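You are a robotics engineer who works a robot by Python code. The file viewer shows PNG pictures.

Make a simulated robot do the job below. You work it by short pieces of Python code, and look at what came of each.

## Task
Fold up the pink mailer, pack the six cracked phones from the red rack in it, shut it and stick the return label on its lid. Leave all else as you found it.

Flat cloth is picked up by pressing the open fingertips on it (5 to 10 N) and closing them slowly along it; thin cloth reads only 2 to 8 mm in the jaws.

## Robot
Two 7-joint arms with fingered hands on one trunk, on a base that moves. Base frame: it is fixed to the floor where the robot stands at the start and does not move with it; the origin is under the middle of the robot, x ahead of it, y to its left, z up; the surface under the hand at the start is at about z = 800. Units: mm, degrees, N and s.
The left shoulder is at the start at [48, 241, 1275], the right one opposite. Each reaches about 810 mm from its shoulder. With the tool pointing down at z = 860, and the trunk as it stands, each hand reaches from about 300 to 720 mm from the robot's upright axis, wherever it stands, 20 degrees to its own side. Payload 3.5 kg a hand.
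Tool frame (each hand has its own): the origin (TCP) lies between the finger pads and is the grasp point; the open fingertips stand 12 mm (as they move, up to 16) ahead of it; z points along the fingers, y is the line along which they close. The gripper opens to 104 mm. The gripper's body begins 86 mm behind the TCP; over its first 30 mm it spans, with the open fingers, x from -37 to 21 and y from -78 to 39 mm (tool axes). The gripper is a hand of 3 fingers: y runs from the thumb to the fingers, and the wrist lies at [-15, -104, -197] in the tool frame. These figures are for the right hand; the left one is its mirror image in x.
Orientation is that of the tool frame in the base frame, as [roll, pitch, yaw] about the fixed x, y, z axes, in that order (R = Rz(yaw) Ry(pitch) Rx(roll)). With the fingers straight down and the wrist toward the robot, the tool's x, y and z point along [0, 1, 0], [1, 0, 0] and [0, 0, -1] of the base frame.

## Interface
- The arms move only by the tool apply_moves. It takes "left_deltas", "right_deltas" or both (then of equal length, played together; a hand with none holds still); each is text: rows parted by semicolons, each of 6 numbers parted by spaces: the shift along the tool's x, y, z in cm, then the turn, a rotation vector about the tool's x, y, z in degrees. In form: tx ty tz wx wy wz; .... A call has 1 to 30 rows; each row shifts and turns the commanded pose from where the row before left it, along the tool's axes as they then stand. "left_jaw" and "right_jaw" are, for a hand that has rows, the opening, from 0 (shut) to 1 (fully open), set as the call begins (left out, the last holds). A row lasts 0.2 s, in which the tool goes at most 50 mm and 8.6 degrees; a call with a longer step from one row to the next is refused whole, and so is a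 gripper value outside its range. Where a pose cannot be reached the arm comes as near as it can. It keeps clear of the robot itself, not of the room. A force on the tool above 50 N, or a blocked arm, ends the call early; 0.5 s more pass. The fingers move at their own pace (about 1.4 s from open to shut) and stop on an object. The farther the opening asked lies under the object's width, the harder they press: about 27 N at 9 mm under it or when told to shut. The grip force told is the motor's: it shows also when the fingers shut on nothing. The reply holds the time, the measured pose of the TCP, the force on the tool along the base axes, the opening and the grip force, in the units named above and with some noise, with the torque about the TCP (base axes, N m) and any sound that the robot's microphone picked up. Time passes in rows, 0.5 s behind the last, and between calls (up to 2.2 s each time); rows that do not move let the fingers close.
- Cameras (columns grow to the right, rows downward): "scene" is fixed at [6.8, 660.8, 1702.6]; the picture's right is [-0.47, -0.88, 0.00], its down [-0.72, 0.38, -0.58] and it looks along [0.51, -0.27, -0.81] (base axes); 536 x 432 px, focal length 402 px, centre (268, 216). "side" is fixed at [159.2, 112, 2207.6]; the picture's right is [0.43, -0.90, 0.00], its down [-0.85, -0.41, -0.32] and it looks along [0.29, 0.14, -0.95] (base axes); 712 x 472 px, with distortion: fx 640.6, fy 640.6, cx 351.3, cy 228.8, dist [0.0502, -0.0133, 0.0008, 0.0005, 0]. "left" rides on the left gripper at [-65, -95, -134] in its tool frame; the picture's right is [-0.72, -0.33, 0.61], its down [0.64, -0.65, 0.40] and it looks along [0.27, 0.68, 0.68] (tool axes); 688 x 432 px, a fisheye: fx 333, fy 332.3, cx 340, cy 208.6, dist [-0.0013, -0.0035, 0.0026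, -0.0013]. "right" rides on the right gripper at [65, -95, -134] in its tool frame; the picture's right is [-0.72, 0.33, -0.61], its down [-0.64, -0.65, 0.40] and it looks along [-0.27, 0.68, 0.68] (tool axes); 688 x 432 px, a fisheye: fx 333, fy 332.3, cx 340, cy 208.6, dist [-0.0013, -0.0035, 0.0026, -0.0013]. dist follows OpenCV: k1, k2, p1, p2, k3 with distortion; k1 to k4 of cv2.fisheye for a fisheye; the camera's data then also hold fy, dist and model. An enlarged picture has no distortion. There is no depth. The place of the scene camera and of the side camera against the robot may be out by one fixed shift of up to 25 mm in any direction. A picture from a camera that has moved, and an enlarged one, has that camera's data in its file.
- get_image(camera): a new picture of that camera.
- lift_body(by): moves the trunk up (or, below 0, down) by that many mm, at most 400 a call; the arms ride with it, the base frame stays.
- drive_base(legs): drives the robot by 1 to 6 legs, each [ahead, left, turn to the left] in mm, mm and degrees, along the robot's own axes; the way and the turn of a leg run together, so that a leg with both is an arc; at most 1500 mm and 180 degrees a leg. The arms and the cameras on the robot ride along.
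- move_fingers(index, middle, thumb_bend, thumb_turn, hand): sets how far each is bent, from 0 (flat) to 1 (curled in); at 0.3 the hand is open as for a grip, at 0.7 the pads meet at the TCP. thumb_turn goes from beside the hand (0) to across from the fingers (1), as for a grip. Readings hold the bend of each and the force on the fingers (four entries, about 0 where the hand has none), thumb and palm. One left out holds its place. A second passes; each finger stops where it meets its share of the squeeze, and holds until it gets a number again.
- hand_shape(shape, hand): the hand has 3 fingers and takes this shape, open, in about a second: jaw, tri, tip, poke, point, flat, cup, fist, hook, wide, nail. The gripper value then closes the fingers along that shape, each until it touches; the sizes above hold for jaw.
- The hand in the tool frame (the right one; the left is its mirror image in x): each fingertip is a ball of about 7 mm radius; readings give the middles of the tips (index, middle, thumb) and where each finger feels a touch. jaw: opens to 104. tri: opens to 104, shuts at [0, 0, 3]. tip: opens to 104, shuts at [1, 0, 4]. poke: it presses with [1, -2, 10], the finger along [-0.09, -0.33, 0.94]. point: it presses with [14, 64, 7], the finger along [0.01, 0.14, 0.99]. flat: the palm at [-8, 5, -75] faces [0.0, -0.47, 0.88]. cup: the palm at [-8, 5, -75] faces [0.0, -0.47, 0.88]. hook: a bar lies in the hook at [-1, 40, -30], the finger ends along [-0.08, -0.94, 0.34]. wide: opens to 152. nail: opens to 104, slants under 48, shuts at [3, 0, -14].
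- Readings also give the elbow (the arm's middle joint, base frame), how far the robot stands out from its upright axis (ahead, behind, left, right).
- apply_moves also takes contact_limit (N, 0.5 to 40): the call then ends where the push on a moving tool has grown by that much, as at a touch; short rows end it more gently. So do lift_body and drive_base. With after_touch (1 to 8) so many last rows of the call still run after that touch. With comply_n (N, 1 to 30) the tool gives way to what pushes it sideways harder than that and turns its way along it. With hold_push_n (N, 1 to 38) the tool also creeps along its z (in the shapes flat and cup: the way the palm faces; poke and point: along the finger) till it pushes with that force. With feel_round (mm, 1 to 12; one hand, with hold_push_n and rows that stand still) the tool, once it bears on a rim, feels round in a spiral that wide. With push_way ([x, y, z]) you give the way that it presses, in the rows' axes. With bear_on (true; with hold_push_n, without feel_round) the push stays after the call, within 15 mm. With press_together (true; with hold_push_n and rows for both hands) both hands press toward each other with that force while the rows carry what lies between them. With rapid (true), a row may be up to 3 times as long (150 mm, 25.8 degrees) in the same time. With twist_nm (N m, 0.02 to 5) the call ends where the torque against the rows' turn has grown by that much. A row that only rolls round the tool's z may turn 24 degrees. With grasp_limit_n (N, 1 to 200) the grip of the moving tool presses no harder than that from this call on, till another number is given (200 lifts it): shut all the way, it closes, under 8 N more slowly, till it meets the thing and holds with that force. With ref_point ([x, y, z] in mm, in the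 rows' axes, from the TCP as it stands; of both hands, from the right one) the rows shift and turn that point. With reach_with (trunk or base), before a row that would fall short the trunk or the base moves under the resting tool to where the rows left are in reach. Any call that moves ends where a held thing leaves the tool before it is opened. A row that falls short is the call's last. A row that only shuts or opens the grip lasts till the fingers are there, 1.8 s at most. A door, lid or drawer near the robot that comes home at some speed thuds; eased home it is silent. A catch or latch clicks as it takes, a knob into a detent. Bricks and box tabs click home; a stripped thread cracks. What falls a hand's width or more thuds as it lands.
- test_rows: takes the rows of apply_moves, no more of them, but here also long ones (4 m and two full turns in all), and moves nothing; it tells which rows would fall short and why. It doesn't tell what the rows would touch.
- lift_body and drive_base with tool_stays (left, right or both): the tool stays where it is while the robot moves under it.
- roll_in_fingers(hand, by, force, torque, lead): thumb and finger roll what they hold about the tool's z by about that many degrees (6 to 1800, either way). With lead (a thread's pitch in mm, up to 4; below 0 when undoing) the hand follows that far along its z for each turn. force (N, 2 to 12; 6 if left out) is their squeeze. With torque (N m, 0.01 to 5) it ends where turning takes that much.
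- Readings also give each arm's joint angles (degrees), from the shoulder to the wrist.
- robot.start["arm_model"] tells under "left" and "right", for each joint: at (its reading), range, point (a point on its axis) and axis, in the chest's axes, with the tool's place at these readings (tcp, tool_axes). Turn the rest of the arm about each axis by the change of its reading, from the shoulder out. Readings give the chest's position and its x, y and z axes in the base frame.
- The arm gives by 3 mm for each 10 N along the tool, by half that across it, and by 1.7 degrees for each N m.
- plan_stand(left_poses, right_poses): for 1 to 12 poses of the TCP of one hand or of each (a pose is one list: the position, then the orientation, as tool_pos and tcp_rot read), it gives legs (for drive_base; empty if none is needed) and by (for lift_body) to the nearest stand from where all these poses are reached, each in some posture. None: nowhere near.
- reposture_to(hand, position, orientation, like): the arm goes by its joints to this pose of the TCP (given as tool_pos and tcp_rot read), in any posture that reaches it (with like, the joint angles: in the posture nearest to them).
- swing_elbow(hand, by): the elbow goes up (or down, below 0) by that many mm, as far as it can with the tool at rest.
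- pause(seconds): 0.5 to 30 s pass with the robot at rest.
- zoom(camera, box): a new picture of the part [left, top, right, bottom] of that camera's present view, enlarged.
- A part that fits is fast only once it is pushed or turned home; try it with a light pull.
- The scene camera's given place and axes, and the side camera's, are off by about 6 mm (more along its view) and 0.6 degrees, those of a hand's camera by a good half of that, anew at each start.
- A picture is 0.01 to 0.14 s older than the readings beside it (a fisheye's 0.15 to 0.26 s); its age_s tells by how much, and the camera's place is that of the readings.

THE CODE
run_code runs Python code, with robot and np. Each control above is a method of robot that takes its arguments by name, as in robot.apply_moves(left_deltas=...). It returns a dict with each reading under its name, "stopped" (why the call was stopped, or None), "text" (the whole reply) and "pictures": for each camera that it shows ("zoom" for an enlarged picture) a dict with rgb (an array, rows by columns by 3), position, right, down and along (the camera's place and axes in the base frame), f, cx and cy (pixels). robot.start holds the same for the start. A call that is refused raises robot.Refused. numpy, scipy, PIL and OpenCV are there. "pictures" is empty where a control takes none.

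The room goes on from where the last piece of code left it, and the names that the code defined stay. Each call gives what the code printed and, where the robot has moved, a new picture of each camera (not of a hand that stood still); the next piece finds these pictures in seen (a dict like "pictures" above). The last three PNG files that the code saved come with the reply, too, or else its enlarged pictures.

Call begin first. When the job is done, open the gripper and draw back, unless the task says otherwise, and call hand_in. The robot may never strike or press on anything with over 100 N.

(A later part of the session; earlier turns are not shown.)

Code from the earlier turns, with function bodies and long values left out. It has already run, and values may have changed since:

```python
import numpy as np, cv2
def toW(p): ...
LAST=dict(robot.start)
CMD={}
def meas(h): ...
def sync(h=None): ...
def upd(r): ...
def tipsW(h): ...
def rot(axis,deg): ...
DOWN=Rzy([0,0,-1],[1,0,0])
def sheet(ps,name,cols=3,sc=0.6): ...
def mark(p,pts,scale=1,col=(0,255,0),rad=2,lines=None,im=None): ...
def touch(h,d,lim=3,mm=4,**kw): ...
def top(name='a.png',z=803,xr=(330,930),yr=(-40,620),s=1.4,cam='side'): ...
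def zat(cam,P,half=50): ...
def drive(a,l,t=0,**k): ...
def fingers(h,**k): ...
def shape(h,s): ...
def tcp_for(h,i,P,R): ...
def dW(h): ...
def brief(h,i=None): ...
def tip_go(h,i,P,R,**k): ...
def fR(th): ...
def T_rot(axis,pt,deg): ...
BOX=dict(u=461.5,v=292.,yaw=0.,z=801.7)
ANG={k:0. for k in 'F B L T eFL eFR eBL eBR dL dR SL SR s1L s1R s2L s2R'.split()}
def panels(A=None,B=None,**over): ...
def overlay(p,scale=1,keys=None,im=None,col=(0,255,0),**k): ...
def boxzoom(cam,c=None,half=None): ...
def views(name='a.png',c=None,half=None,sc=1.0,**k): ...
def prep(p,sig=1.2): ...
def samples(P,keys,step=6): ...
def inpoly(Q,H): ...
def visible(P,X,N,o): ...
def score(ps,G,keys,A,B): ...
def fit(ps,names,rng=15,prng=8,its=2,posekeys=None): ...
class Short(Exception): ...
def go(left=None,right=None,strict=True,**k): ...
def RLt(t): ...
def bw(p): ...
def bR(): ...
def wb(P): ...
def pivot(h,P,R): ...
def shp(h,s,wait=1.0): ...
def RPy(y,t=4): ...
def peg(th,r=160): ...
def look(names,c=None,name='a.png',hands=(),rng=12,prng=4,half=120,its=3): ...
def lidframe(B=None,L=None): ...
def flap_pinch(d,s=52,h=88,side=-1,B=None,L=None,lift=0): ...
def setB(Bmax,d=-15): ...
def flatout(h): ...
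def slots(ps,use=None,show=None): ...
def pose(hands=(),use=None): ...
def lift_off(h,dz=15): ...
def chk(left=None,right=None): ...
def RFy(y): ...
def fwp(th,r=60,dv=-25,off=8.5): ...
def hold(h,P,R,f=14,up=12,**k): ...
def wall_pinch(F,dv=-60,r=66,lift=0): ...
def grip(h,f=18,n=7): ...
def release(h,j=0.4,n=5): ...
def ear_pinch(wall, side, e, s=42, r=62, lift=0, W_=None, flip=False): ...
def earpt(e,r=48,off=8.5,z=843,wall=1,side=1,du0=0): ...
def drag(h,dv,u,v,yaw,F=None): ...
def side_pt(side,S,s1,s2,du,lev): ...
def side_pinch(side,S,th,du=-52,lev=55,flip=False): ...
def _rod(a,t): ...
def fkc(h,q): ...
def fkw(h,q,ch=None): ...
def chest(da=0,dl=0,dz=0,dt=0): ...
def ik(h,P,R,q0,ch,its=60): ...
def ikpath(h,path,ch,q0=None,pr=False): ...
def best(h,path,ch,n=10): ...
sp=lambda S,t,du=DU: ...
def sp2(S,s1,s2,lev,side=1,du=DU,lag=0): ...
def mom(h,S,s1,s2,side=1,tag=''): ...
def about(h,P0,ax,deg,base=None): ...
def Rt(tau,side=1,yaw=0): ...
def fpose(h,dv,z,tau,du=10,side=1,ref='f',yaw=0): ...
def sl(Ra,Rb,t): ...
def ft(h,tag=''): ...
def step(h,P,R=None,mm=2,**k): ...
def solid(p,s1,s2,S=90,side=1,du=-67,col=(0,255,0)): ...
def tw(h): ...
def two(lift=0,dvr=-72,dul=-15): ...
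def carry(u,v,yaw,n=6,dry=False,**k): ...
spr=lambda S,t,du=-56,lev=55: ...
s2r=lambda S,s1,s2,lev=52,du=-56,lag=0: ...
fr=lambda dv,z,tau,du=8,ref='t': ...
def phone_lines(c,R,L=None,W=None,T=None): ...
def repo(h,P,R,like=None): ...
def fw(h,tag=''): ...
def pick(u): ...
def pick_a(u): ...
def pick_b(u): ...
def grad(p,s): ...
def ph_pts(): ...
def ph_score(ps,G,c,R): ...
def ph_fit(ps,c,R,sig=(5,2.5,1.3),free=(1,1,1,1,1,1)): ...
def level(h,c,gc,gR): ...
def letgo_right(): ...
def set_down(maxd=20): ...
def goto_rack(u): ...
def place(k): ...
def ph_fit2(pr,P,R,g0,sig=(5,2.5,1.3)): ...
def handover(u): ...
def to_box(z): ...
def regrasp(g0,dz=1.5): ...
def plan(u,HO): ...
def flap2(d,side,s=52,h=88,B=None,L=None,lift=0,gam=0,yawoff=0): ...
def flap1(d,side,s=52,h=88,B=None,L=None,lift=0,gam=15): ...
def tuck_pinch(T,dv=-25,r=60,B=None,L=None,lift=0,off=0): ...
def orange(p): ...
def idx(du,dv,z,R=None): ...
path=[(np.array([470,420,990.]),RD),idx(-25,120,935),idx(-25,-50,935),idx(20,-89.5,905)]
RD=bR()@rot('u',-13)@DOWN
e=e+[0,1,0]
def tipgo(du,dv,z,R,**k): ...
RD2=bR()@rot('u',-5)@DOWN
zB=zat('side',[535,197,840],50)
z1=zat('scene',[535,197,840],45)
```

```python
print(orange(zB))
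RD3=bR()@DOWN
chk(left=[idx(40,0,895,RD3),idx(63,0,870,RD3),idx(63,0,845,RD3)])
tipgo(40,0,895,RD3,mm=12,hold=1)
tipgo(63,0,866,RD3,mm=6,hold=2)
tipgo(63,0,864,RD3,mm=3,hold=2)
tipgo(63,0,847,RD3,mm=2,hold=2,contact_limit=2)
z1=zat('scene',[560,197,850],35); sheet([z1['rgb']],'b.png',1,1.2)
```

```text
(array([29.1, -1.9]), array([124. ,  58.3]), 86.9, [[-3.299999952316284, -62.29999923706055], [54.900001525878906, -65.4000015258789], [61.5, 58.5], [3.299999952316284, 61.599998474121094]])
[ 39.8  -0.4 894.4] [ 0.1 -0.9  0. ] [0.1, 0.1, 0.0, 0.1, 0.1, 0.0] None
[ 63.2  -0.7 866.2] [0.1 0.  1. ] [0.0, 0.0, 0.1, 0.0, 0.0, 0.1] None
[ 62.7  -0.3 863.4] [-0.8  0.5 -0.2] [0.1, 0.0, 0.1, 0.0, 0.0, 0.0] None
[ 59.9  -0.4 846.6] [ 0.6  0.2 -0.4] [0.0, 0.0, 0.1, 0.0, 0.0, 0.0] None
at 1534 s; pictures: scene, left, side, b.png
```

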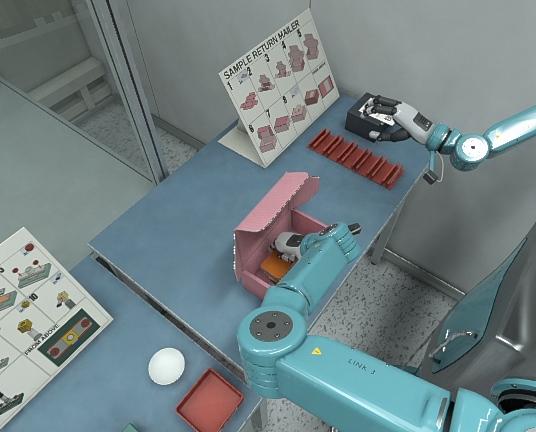

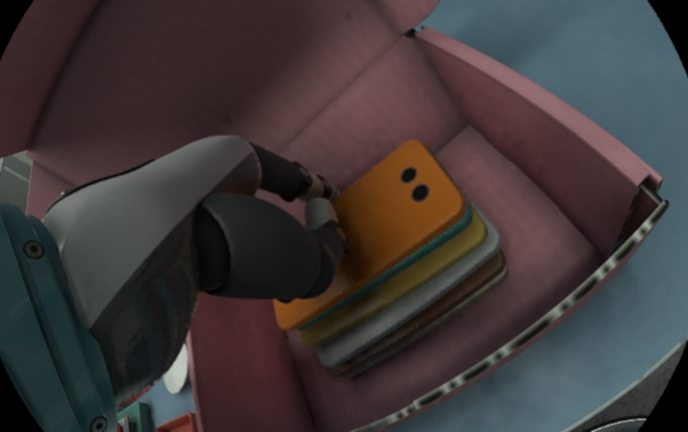

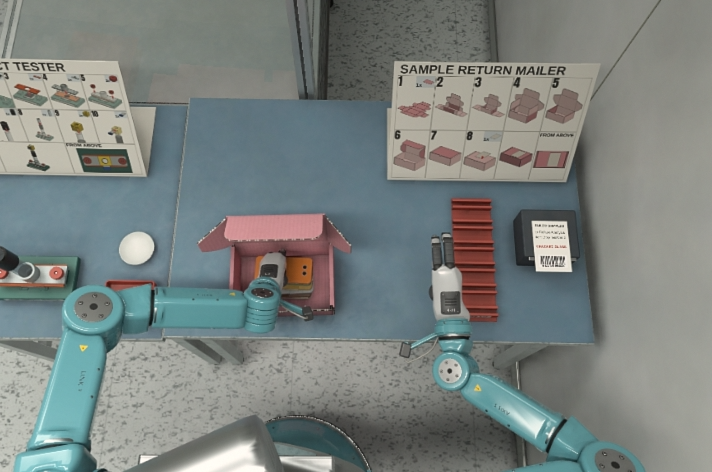

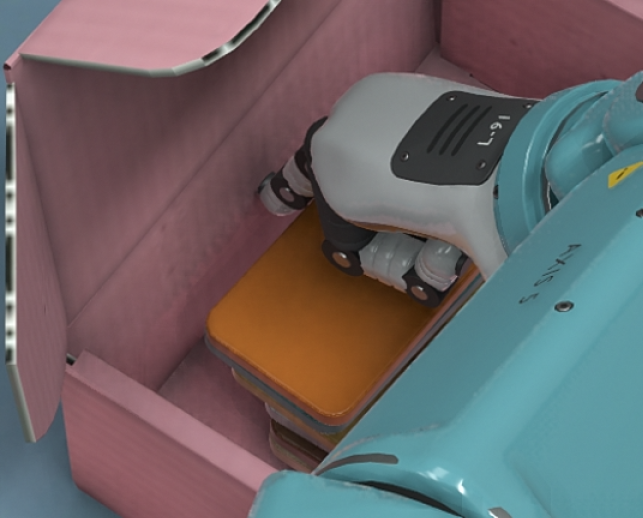

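```python
RD4=bR()@rot('v',6)@DOWN; print(RD4[:,2])
tipgo(55,0,844,RD3,mm=2,hold=2)
tipgo(50,0,840,RD4,mm=2,dg=1.5,hold=2)
tipgo(44,0,839,RD4,mm=2,hold=2)
tipgo(38,0,839,RD4,mm=2,hold=2)
tipgo(44,0,841,RD4,mm=3,hold=1)
tipgo(42,0,880,RD3,mm=8,hold=1)
path=[idx(-25,0,935,RD3),idx(-25,130,935,RD3),(np.array([480,420,990.]),RD3)]
chk(left=path); go(left=path,mm=20,hold=2)
zB=zat('side',[535,197,840],50); z1=zat('scene',[535,197,840],45)
sheet([z1['rgb'],zB['rgb']],'b.png',2,1.2); print(orange(zB))
```

```text
[-0.1  -0.   -0.99]
[ 59.3   2.2 843.8] [0.4 0.1 0.9] [0.5, 0.1, 0.0, 0.1, 0.0, 0.1] None
[ 45.9  -0.8 840.7] [-0.5  0.9  0.1] [0.0, 0.1, 0.1, 0.0, 0.0, 0.0] None
[ 45.3   0.2 840.4] [-0.  -0.3  0.1] [0.1, 0.0, 0.0, 0.0, 0.0, 0.0] None
[ 37.1  -0.4 837.8] [1.  0.3 3.2] [2.8, 0.0, 0.1, 0.0, 0.0, 0.0] None
[ 50.4   1.4 842. ] [ 0.8  0.3 -0.8] [0.1, 0.0, 0.1, 0.0, 0.0, 0.0] None
[ 40.4  -0.5 880.1] [ 0.7 -0.2  0.4] [0.0, 0.1, 0.0, 0.0, 0.0, 0.0] None
(array([ 4.8, -9.7]), array([125.1,  58.8]), 83.5, [[-31.5, -68.5], [26.899999618530273, -75.0999984741211], [41.099998474121094, 49.099998474121094], [-17.299999237060547, 55.79999923706055]])
at 1549 s; pictures: scene, left, side, b.png
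```

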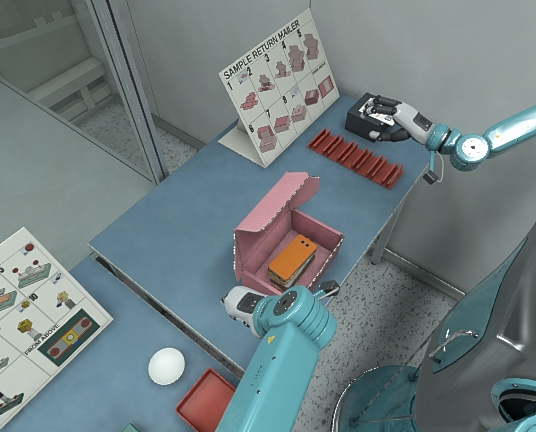

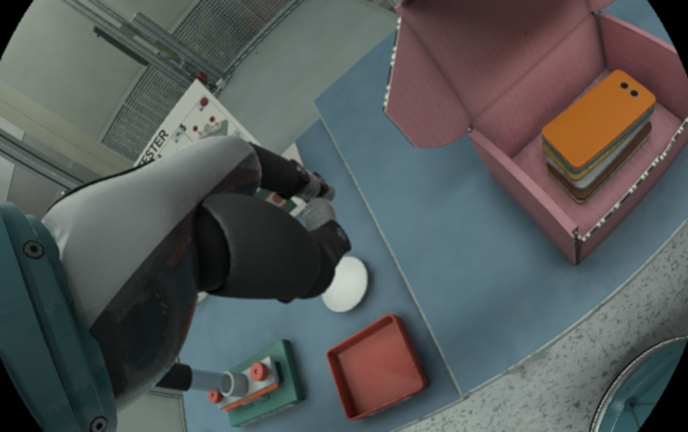

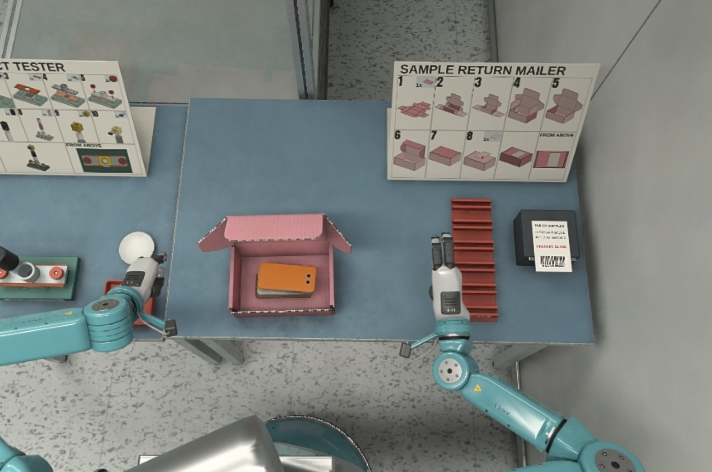

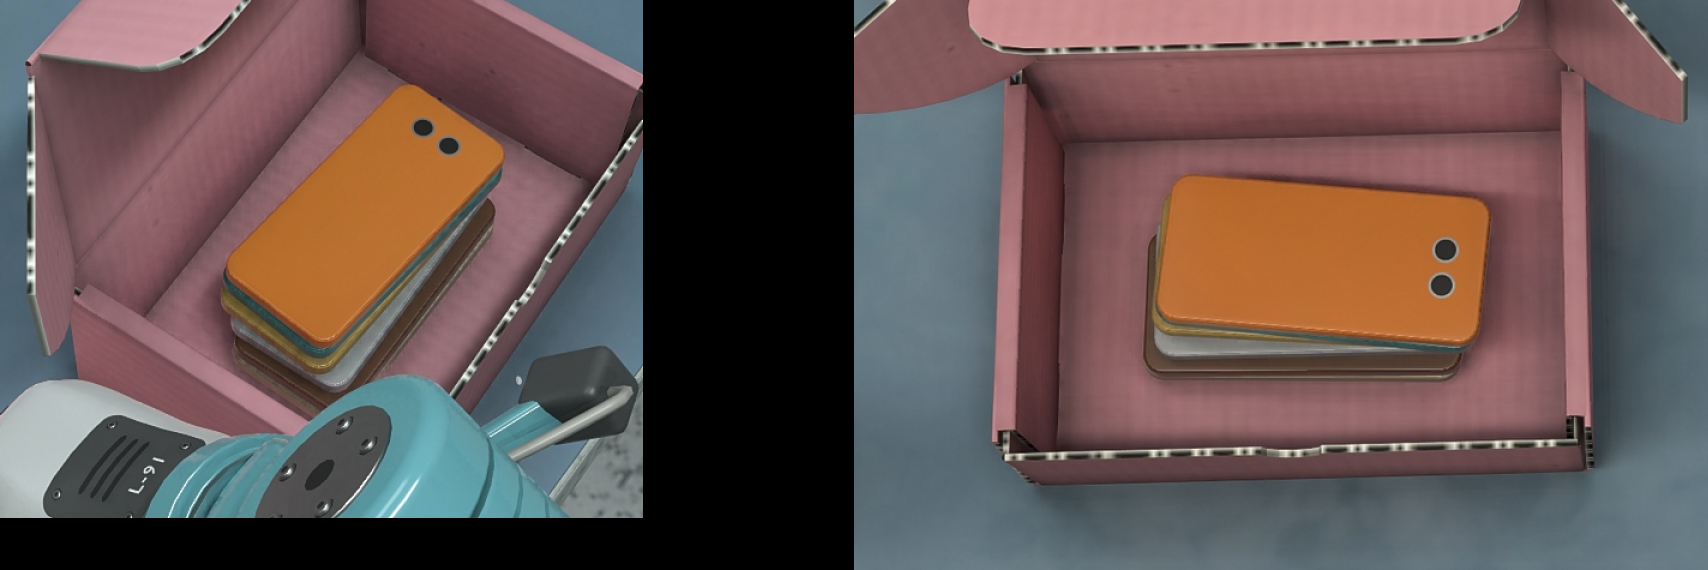

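```python
RD=bR()@rot('u',-11)@DOWN
path=[idx(-25,120,935,RD),idx(-25,-50,935,RD),idx(3,-85,900,RD)]
chk(left=path); go(left=path,mm=20,hold=2)
tipgo(3,-85,880,RD,mm=6,hold=2)
tipgo(3,-85,839,RD,mm=4,hold=2,contact_limit=2.5)
RD2=bR()@rot('u',-4)@DOWN
tipgo(2,-78,838,RD2,mm=2,dg=1.5,hold=2)
tipgo(1,-69,838,RD2,mm=2,hold=2)
tipgo(1,-78,838,RD2,mm=3,hold=1)
tipgo(1,-78,905,RD2,mm=8,hold=1)
path=[idx(-25,0,935,RD3),idx(-25,130,935,RD3),(np.array([480,420,990.]),RD3)]
chk(left=path); go(left=path,mm=20,hold=2)
r=upd(robot.hand_shape(shape='jaw',hand='left')); sync()
zB=zat('side',[535,197,840],50); z1=zat('scene',[535,197,840],45)
sheet([z1['rgb'],zB['rgb']],'b.png',2,1.2); print(orange(zB))
```

```text
[  3.6 -85.9 879.6] [-0.2  0.5 -0.7] [0.1, 0.0, 0.0, 0.1, 0.0, 0.0] None
[  4.4 -84.7 850. ] [2.9 0.8 3. ] [0.2, 0.1, 0.0, 0.1, 4.7, 0.1] stopped in row 10 (left hand): the force on the tool changed by as much as was asked; the commanded pose now lies on the row's line, as far along as the tool got
[  0.5 -80.3 843.3] [ 3.6 -0.1 15. ] [0.2, 0.1, 0.0, 0.1, 14.4, 0.0] None
[ -4.9 -71.9 840.1] [ 3.9 -4.6  9.5] [0.0, 0.1, 0.0, 0.1, 10.1, 0.0] None
[  9.1 -77.4 842.6] [1.3 1.1 4.3] [0.1, 0.0, 0.0, 0.0, 4.5, 0.0] None
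[ -2.2 -78.4 904.5] [-0.3  0.   0.1] [0.0, 0.1, 0.0, 0.0, 0.0, 0.1] None
dev left [3.   0.92 1.9 ]
(array([20.3, -5.3]), array([124.6,  58.7]), 81.4, [[-18.100000381469727, -62.5], [39.900001525878906, -71.30000305175781], [58.599998474121094, 52.0], [0.6000000238418579, 60.79999923706055]])
at 1571 s; pictures: scene, left, side, b.png
```

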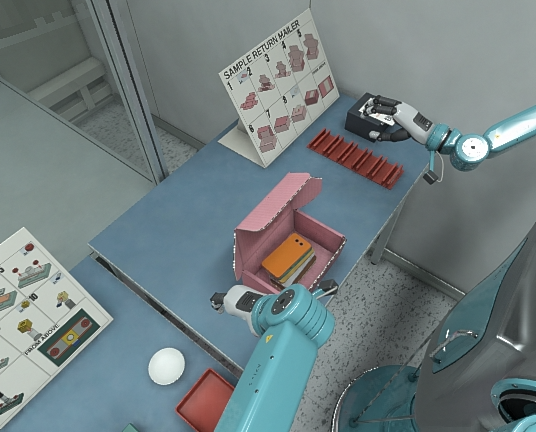

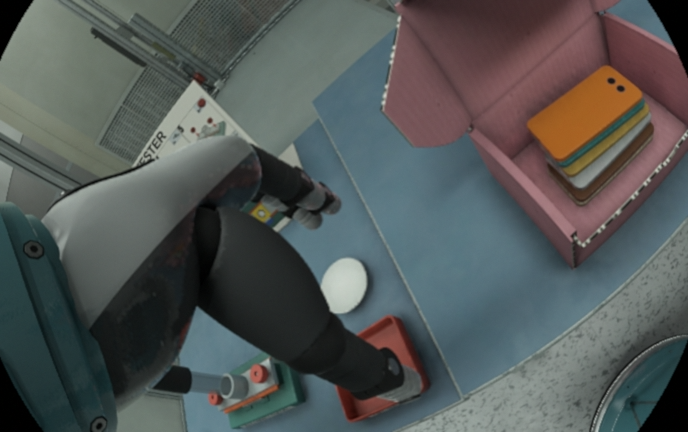

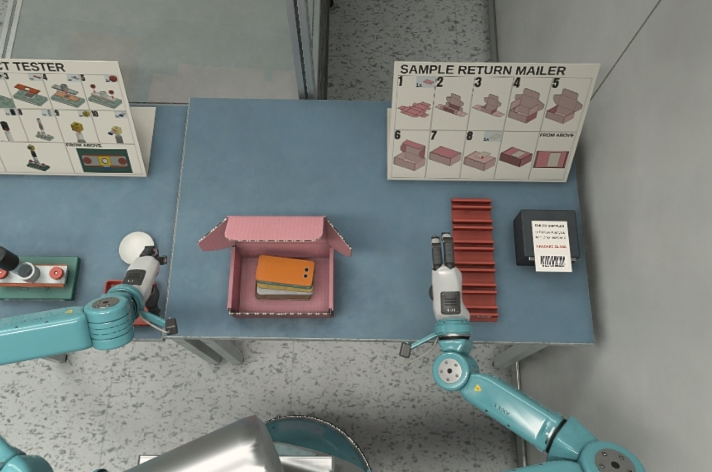

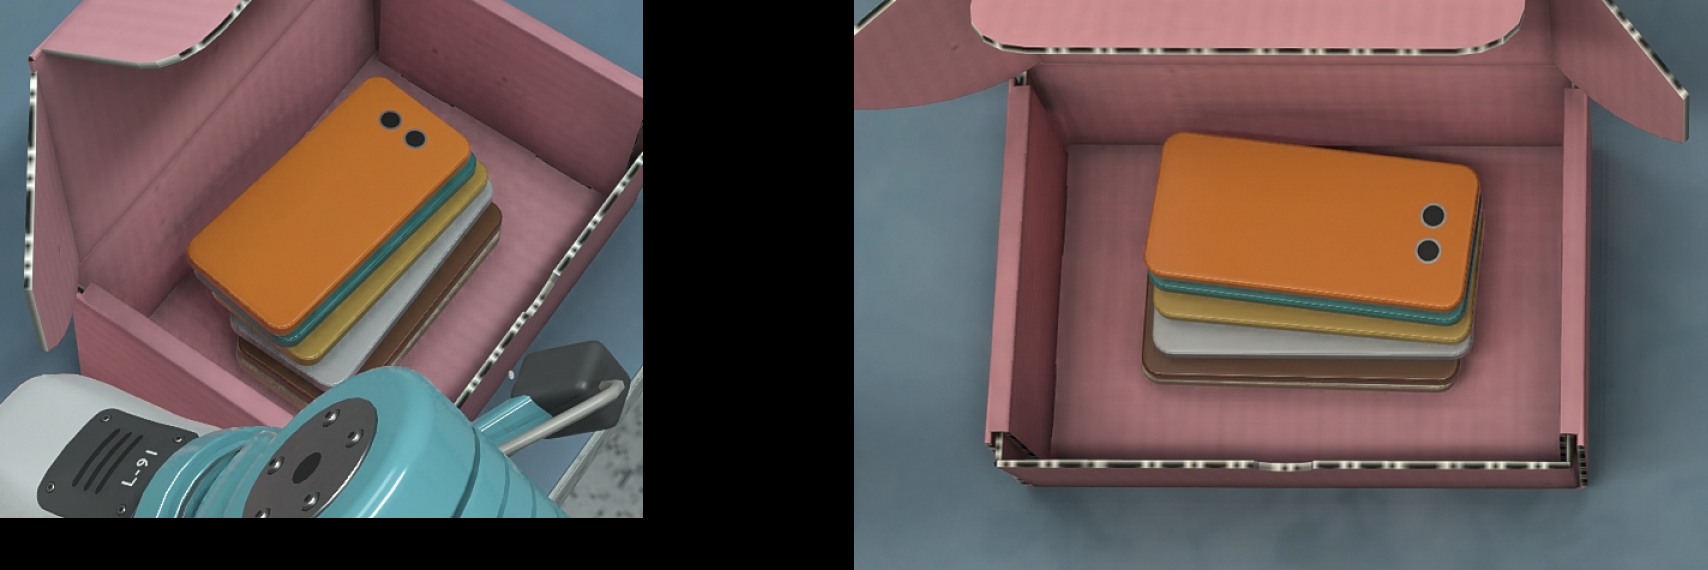

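```python
BOX.update(u=531,v=198,yaw=0.5)
look(['u','v','yaw','F','B','L','T','dL','dR'],name='a.png',hands=('left','right'),prng=4,rng=5)
print(orange(zB))
for da,dz in ((0,0),(30,0),(0,-60),(30,-60)):
    ch=chest(da,-12,dz)
    for h,side in (('left',1),('right',-1)):
        d0=ANG['dL' if side>0 else 'dR']
        F2=lambda d,L=None,lift=0: flap2(d,side,s=54,h=84,L=L,gam=42,lift=lift)
        pre=[(F2(d0,lift=60)[0],sl(meas(h)[1],F2(d0)[1],t)) for t in np.linspace(0,1,6)]
        path=pre+[F2(d) for d in (d0,60,80,95)]+[F2(95,L=L) for L in (15,30,42)]+[F2(95,L=42,lift=60)]
        E,M,qs=ikpath(h,path,ch,pr=(da==0 and dz==0)); print(da,dz,h,E,M)
```

```text
{'u': 531.7, 'v': 198.5, 'yaw': 0.0, 'z': 801.7} {'F': 85.3, 'B': 85.3, 'L': -1.2, 'T': 62.1, 'eFL': 84.4, 'eFR': 78.1, 'eBL': 80.0, 'eBR': 84.8, 'dL': 37.4, 'dR': 48.4, 'SL': 90.9, 'SR': 88.8, 's1L': 85, 's1R': 88, 's2L': 95, 's2R': 92}
(array([23.2, -5. ]), array([124.6,  58.7]), 83.7, [[-12.800000190734863, -63.70000076293945], [45.5, -70.19999694824219], [59.29999923706055, 53.70000076293945], [1.0, 60.20000076293945]])
[ 87.  45. -87. 115.  48. -79.  75.] 0.0 29.0 elb [ 335.  631. 1220.]
[ 72.  54. -73. 119.  44. -62.  43.] 0.0 25.0 elb [ 293.  663. 1180.]
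[ 64.  59. -65. 115.  62. -42.   1.] 0.0 29.0 elb [ 263.  682. 1169.]
[ 52.  54. -47. 104.  95. -48. -58.] 0.0 40.0 elb [ 257.  670. 1132.]
[ 50.  43. -35.  89. 106. -74. -96.] 0.0 41.0 elb [ 283.  632. 1103.]
[  62.   38.  -45.   73.  113.  -92. -126.] 0.0 23.0 elb [ 324.  607. 1130.]
[  61.   31.  -48.   63.  109.  -89. -132.] 0.0 26.0 elb [ 340.  572. 1117.]
[  51.   40.  -46.   91.   97.  -66. -101.] 0.0 49.0 elb [ 295.  613. 1095.]
[ 50.  42. -51. 107.  72. -53. -65.] 0.0 37.0 elb [ 284.  623. 1093.]
[ 49.  38. -53. 113.  47. -58. -37.] 0.0 31.0 elb [ 290.  604. 1080.]
[ 34.  41. -53. 123.  20. -47. -32.] 0.0 21.0 elb [ 237.  618. 1048.]
[ 17.  39. -49. 122.  -8. -32. -30.] 0.0 22.0 elb [ 175.  610. 1013.]
[  2.  31. -39. 115. -31. -14. -28.] 0.0 29.0 elb [113. 575. 982.]
[ -9.  31. -37. 125. -37. -16. -29.] 0.0 19.0 elb [ 61. 579. 987.]
0 0 left 0.02833917723015909 19.339978747403265
[ 16.  37. -47. 125. -54. -56.  78.] 0.0 19.0 elb [ 168. -207. 1005.]
[ 19.  51. -46. 125. -50. -33.  78.] 0.0 19.0 elb [ 169. -264. 1055.]
[ 25.  58. -44. 119. -43.  -5.  70.] 0.0 25.0 elb [ 178. -290. 1093.]
[ 43.  62. -55. 110. -45.  19.  70.] 0.0 34.0 elb [ 212. -299. 1133.]
[ 57.  58. -61.  99. -52.  45.  68.] 0.0 45.0 elb [ 254. -285. 1150.]
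[ 71.  49. -67.  88. -57.  68.  63.] 0.0 47.0 elb [ 302. -256. 1172.]
[ 69.  41. -70.  78. -59.  66.  57.] 0.0 49.0 elb [ 325. -222. 1150.]
[ 68.  46. -73.  90. -67.  51.  74.] 0.0 54.0 elb [ 309. -242. 1155.]
[  61.   46.  -66.  106. -104.   44.  118.] 0.0 38.0 elb [ 296. -242. 1130.]
[  37.   27.  -37.  113. -136.   69.  131.] 0.0 28.0 elb [ 268. -166. 1030.]
[  12.   13.  -21.  122. -153.   62.  107.] 0.1 11.0 elb [ 164. -102.  961.]
[  -5.   -0.  -11.  121. -147.   45.   72.] 0.1 17.0 elb [ 74. -35. 950.]
[ -11.    3.  -13.  114. -126.   26.   44.] 0.0 26.0 elb [ 44. -51. 954.]
[ -23.    1.  -14.  124. -126.   26.   40.] 0.0 20.0 elb [-15. -44. 972.]
0 0 right 0.06132357995780364 11.182438953842109
30 0 left 0.022743524384865238 15.457244733305771
30 0 right 0.0658180842945153 9.048358443303073
0 -60 left 0.0233807308934548 6.0400808039177605
0 -60 right 0.07355037541791426 6.395198603819267
30 -60 left 0.030411204681473306 2.809694190466246
30 -60 right 0.08019470822544447 2.3646360818643473
at 1571 s; pictures: a.png
```

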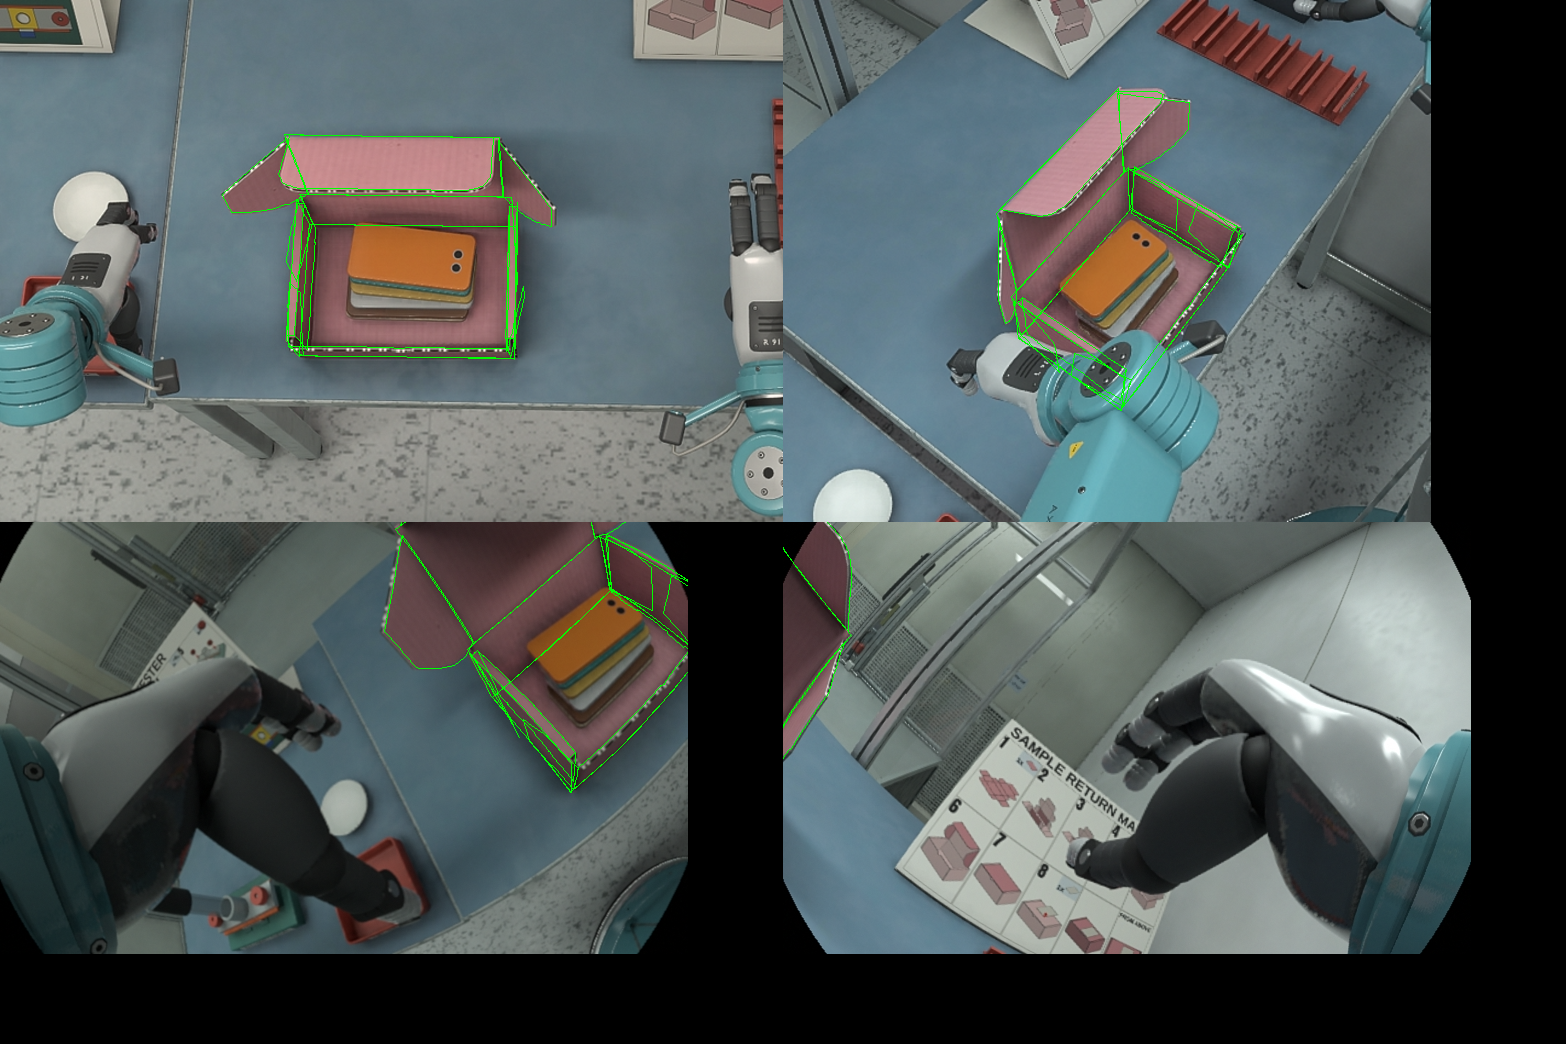

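```python
F2=lambda side,d,L=None,lift=0,B=None: flap2(d,side,s=54,h=84,L=L,B=B,gam=42,lift=lift)
P,R=CMD['right']
path=[(np.array([540,-70,1030.]),DOWN)]
chk(right=path); go(right=path,right_jaw=0.38)
print(LAST['right_joint angles'])
dR,dL=ANG['dR'],ANG['dL']
Pr,Rr=F2(-1,dR,lift=70); Pl,Rl=F2(1,dL,lift=70); print(Pr,Pl)
pr=[(np.array([540,-20,1030.]),sl(DOWN,Rr,0.5)),(Pr,Rr)]
pl=[(np.array([530,420,1030.]),sl(DOWN,Rl,0.5)),(Pl,Rl)]
chk(right=pr+[F2(-1,dR)],left=pl+[F2(1,dL)])
go(right=pr,left=pl,left_jaw=0.38,right_jaw=0.38,hold=2)
print(LAST['left_joint angles'],LAST['right_joint angles'])
look(['dL','dR'],name='a.png',hands=('left','right'),prng=2,rng=4)
```

```text
[63.1, 61.6, -56.3, 120.3, 50.2, -78.6, 53.1]
[ 547.3    34.55 1027.43] [ 561.26  375.54 1025.99]
[85.5, 46.0, -88.3, 74.8, 140.7, -74.3, -136.7] [63.1, 49.0, -54.5, 88.4, 117.2, -74.5, -115.2]
{'u': 531.7, 'v': 198.5, 'yaw': 0.0, 'z': 801.7} {'F': 85.3, 'B': 85.3, 'L': -1.2, 'T': 62.1, 'eFL': 84.4, 'eFR': 78.1, 'eBL': 80.0, 'eBR': 84.8, 'dL': 38.2, 'dR': 47.1, 'SL': 90.9, 'SR': 88.8, 's1L': 85, 's1R': 88, 's2L': 95, 's2R': 92}
at 1579 s; pictures: scene, right, left, side, a.png
```

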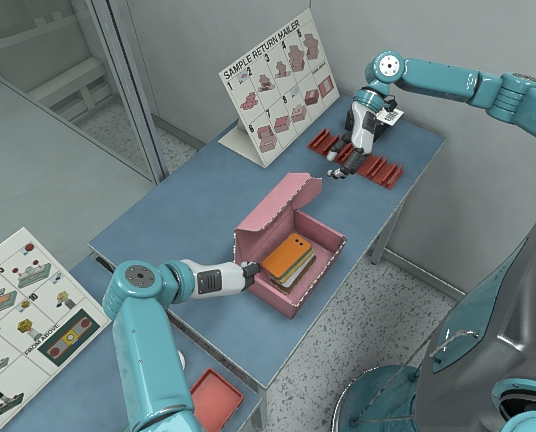

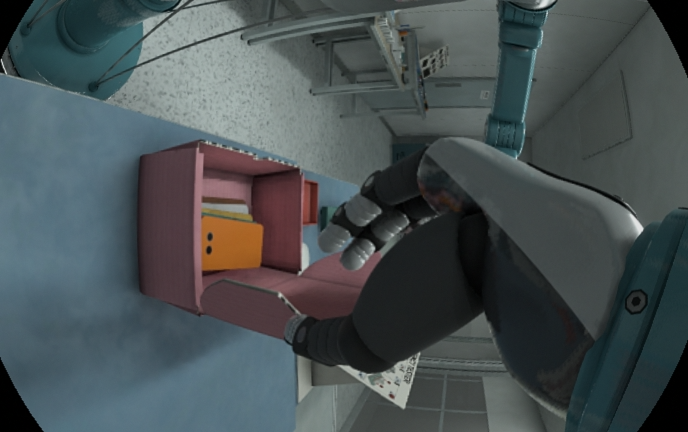

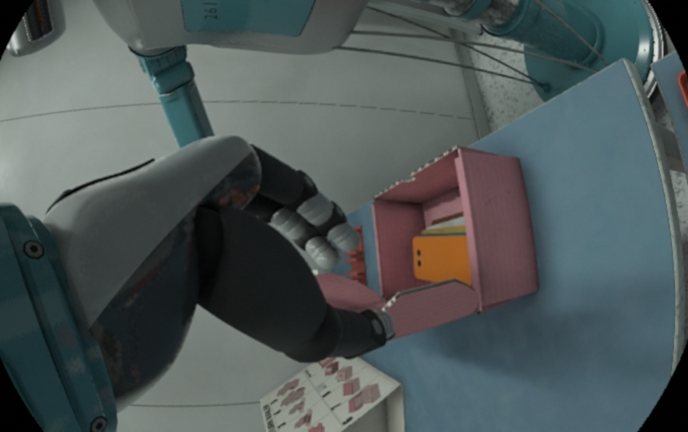

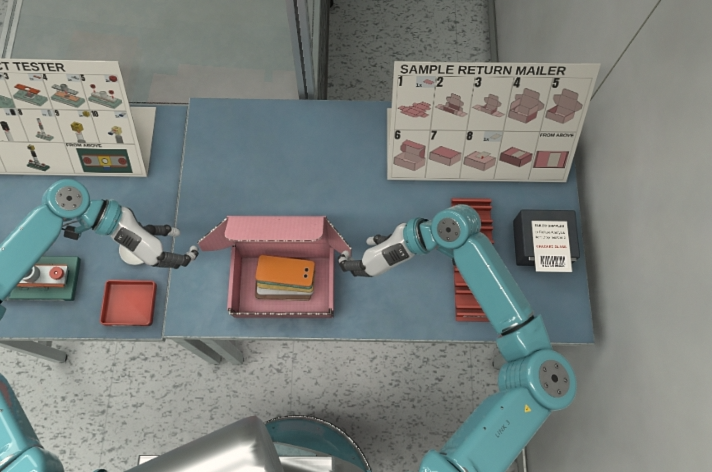

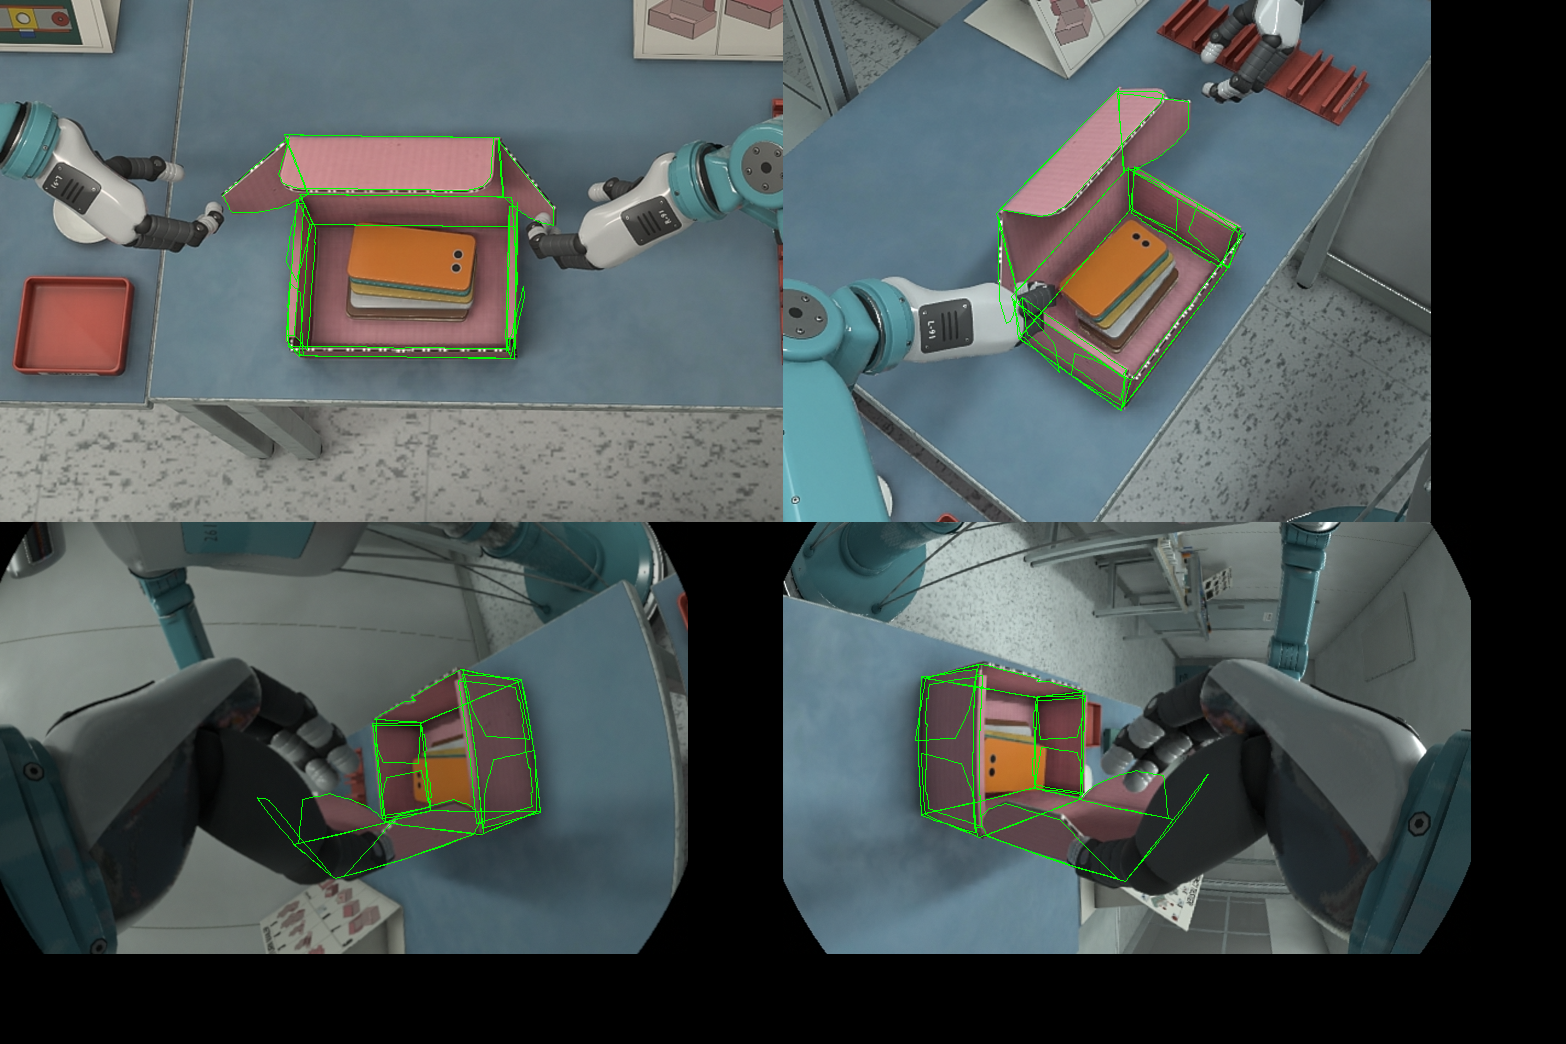

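```python
dR,dL=ANG['dR'],ANG['dL']
go(left=F2(1,dL),right=F2(-1,dR),mm=8,contact_limit=3,hold=2); fw('left'); fw('right')
print(F2(1,dL)[0],F2(-1,dR)[0])
ts=np.linspace(0,1,7)[1:]
pl=[F2(1,dL+(95-dL)*t) for t in ts]+[F2(1,95,L=L) for L in (8,16,24,32,38,44)]
pr=[F2(-1,dR+(95-dR)*t) for t in ts]+[F2(-1,95,L=L) for L in (8,16,24,32,38,44)]
chk(left=pl,right=pr); print('ok')
print(LAST['left_joint angles'],LAST['right_joint angles'])
```

```text
left [584.7 339.5 970.6] F [ 0.1 -0.8 -1. ] w 38.3 ff [0.0, 0.1, 0.0, 0.0, 0.1, 0.0] 
 right [576.9  65.9 972.5] F [0.4 0.7 0.1] w 41.5 ff [0.1, 0.0, 0.1, 0.0, 0.0, 0.0] 
[583.73 337.91 971.39] [577.65  64.74 972.02]
ok
[80.4, 36.7, -87.8, 64.9, 138.4, -71.5, -140.4] [62.9, 39.5, -58.4, 76.4, 114.5, -72.8, -121.9]
at 1583 s; pictures: scene, right, left, side
```

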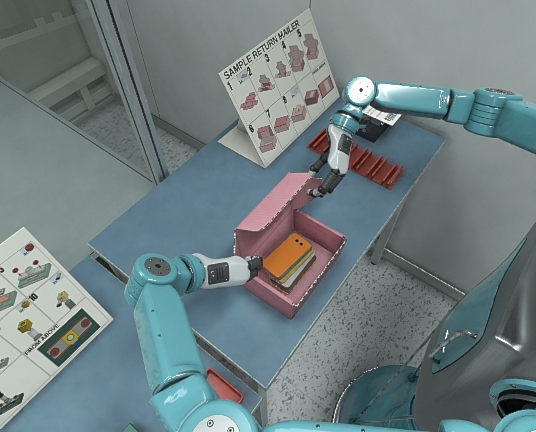

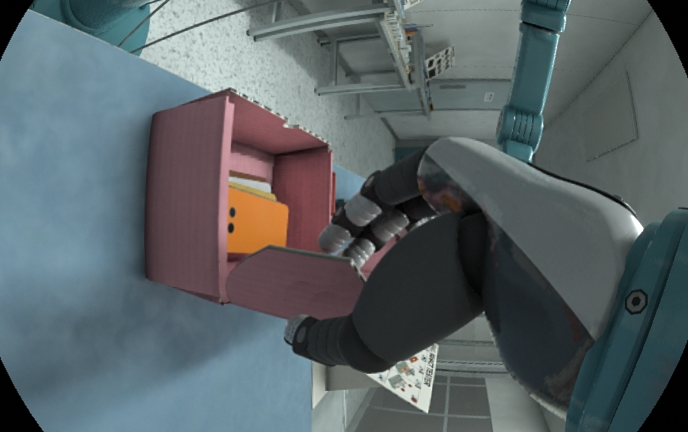

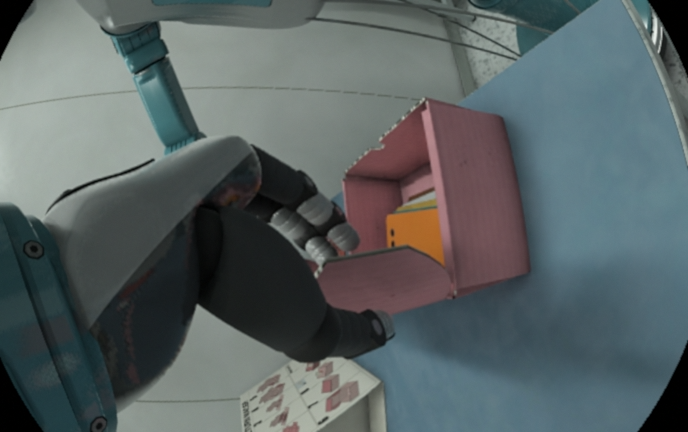

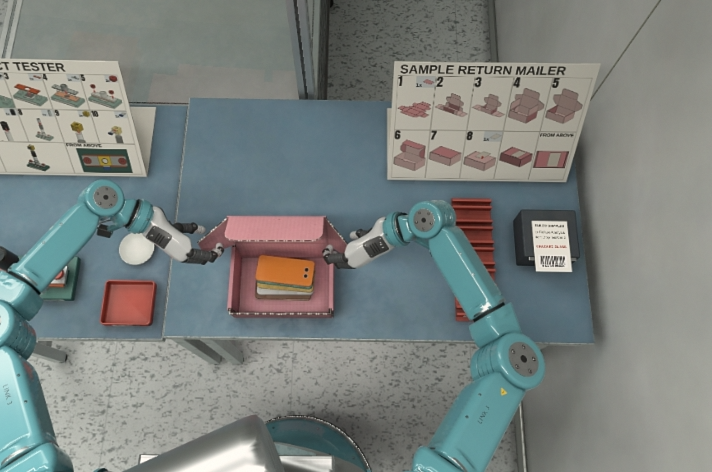

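```python
go(left=CMD['left'],right=CMD['right'],left_jaw=0.0,right_jaw=0.0,grasp_limit_n=18,hold=6,auto=False); fw('left'); fw('right'); print(LAST['left_touch'],LAST['right_touch'])
for t0,t1 in ((0,0.5),(0.5,1.0)):
    ts=np.linspace(t0,t1,4)[1:]
    r=go(left=[F2(1,dL+(96-dL)*t) for t in ts],right=[F2(-1,dR+(96-dR)*t) for t in ts],mm=5,dg=4,hold=2,auto=False,quiet=True); fw('left');fw('right')
    if r['stopped']: break
ANG.update(dL=94,dR=94)
look(['u','v','yaw','B','L','T','dL','dR'],name='a.png',hands=('left','right'),prng=3,rng=6)
```

```text
left [585.2 338.9 971.7] F [ 0.3 -0.  -0.4] w 0.4 ff [10.4, 7.5, 0.1, 0.1, 17.7, 0.0] 
 right [577.1  66.2 972.5] F [0.  1.3 0.6] w 0.8 ff [8.4, 6.2, 0.1, 0.0, 14.1, 0.0] 
[[-3.5, 2.5, 3.4], [11.9, 3.3, 4.0], [-0.1, -1.4, 2.6]] [[6.0, -1.1, 3.2], [-11.4, -1.9, 4.2], [0.2, -4.2, 2.1]]
 left [569.6 317.1 971.8] F [ 0.4  1.4 -2.6] w 0.4 ff [9.9, 7.6, 0.0, 0.1, 18.1, 0.0] 
 right [566.8  84.4 974.6] F [ 1.2 -0.9  0.9] w 0.3 ff [8.6, 6.6, 0.0, 0.1, 15.9, 0.0] 
 left [564.7 291.5 972.4] F [ 0.2  0.8 -2.6] w 0.4 ff [9.7, 7.9, 0.0, 0.0, 18.6, 0.0] 
 right [564.4 108.2 973.3] F [-0.7 -1.   1.6] w 0.5 ff [7.3, 8.5, 0.0, 0.0, 16.3, 0.1] 
{'u': 531.5, 'v': 196.9, 'yaw': -0.3, 'z': 801.7} {'F': 85.3, 'B': 84.8, 'L': -1.3, 'T': 61.4, 'eFL': 84.4, 'eFR': 78.1, 'eBL': 80.0, 'eBR': 84.8, 'dL': 94.3, 'dR': 96.9, 'SL': 90.9, 'SR': 88.8, 's1L': 85, 's1R': 88, 's2L': 95, 's2R': 92}
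at 1591 s; pictures: scene, right, left, side, a.png
```

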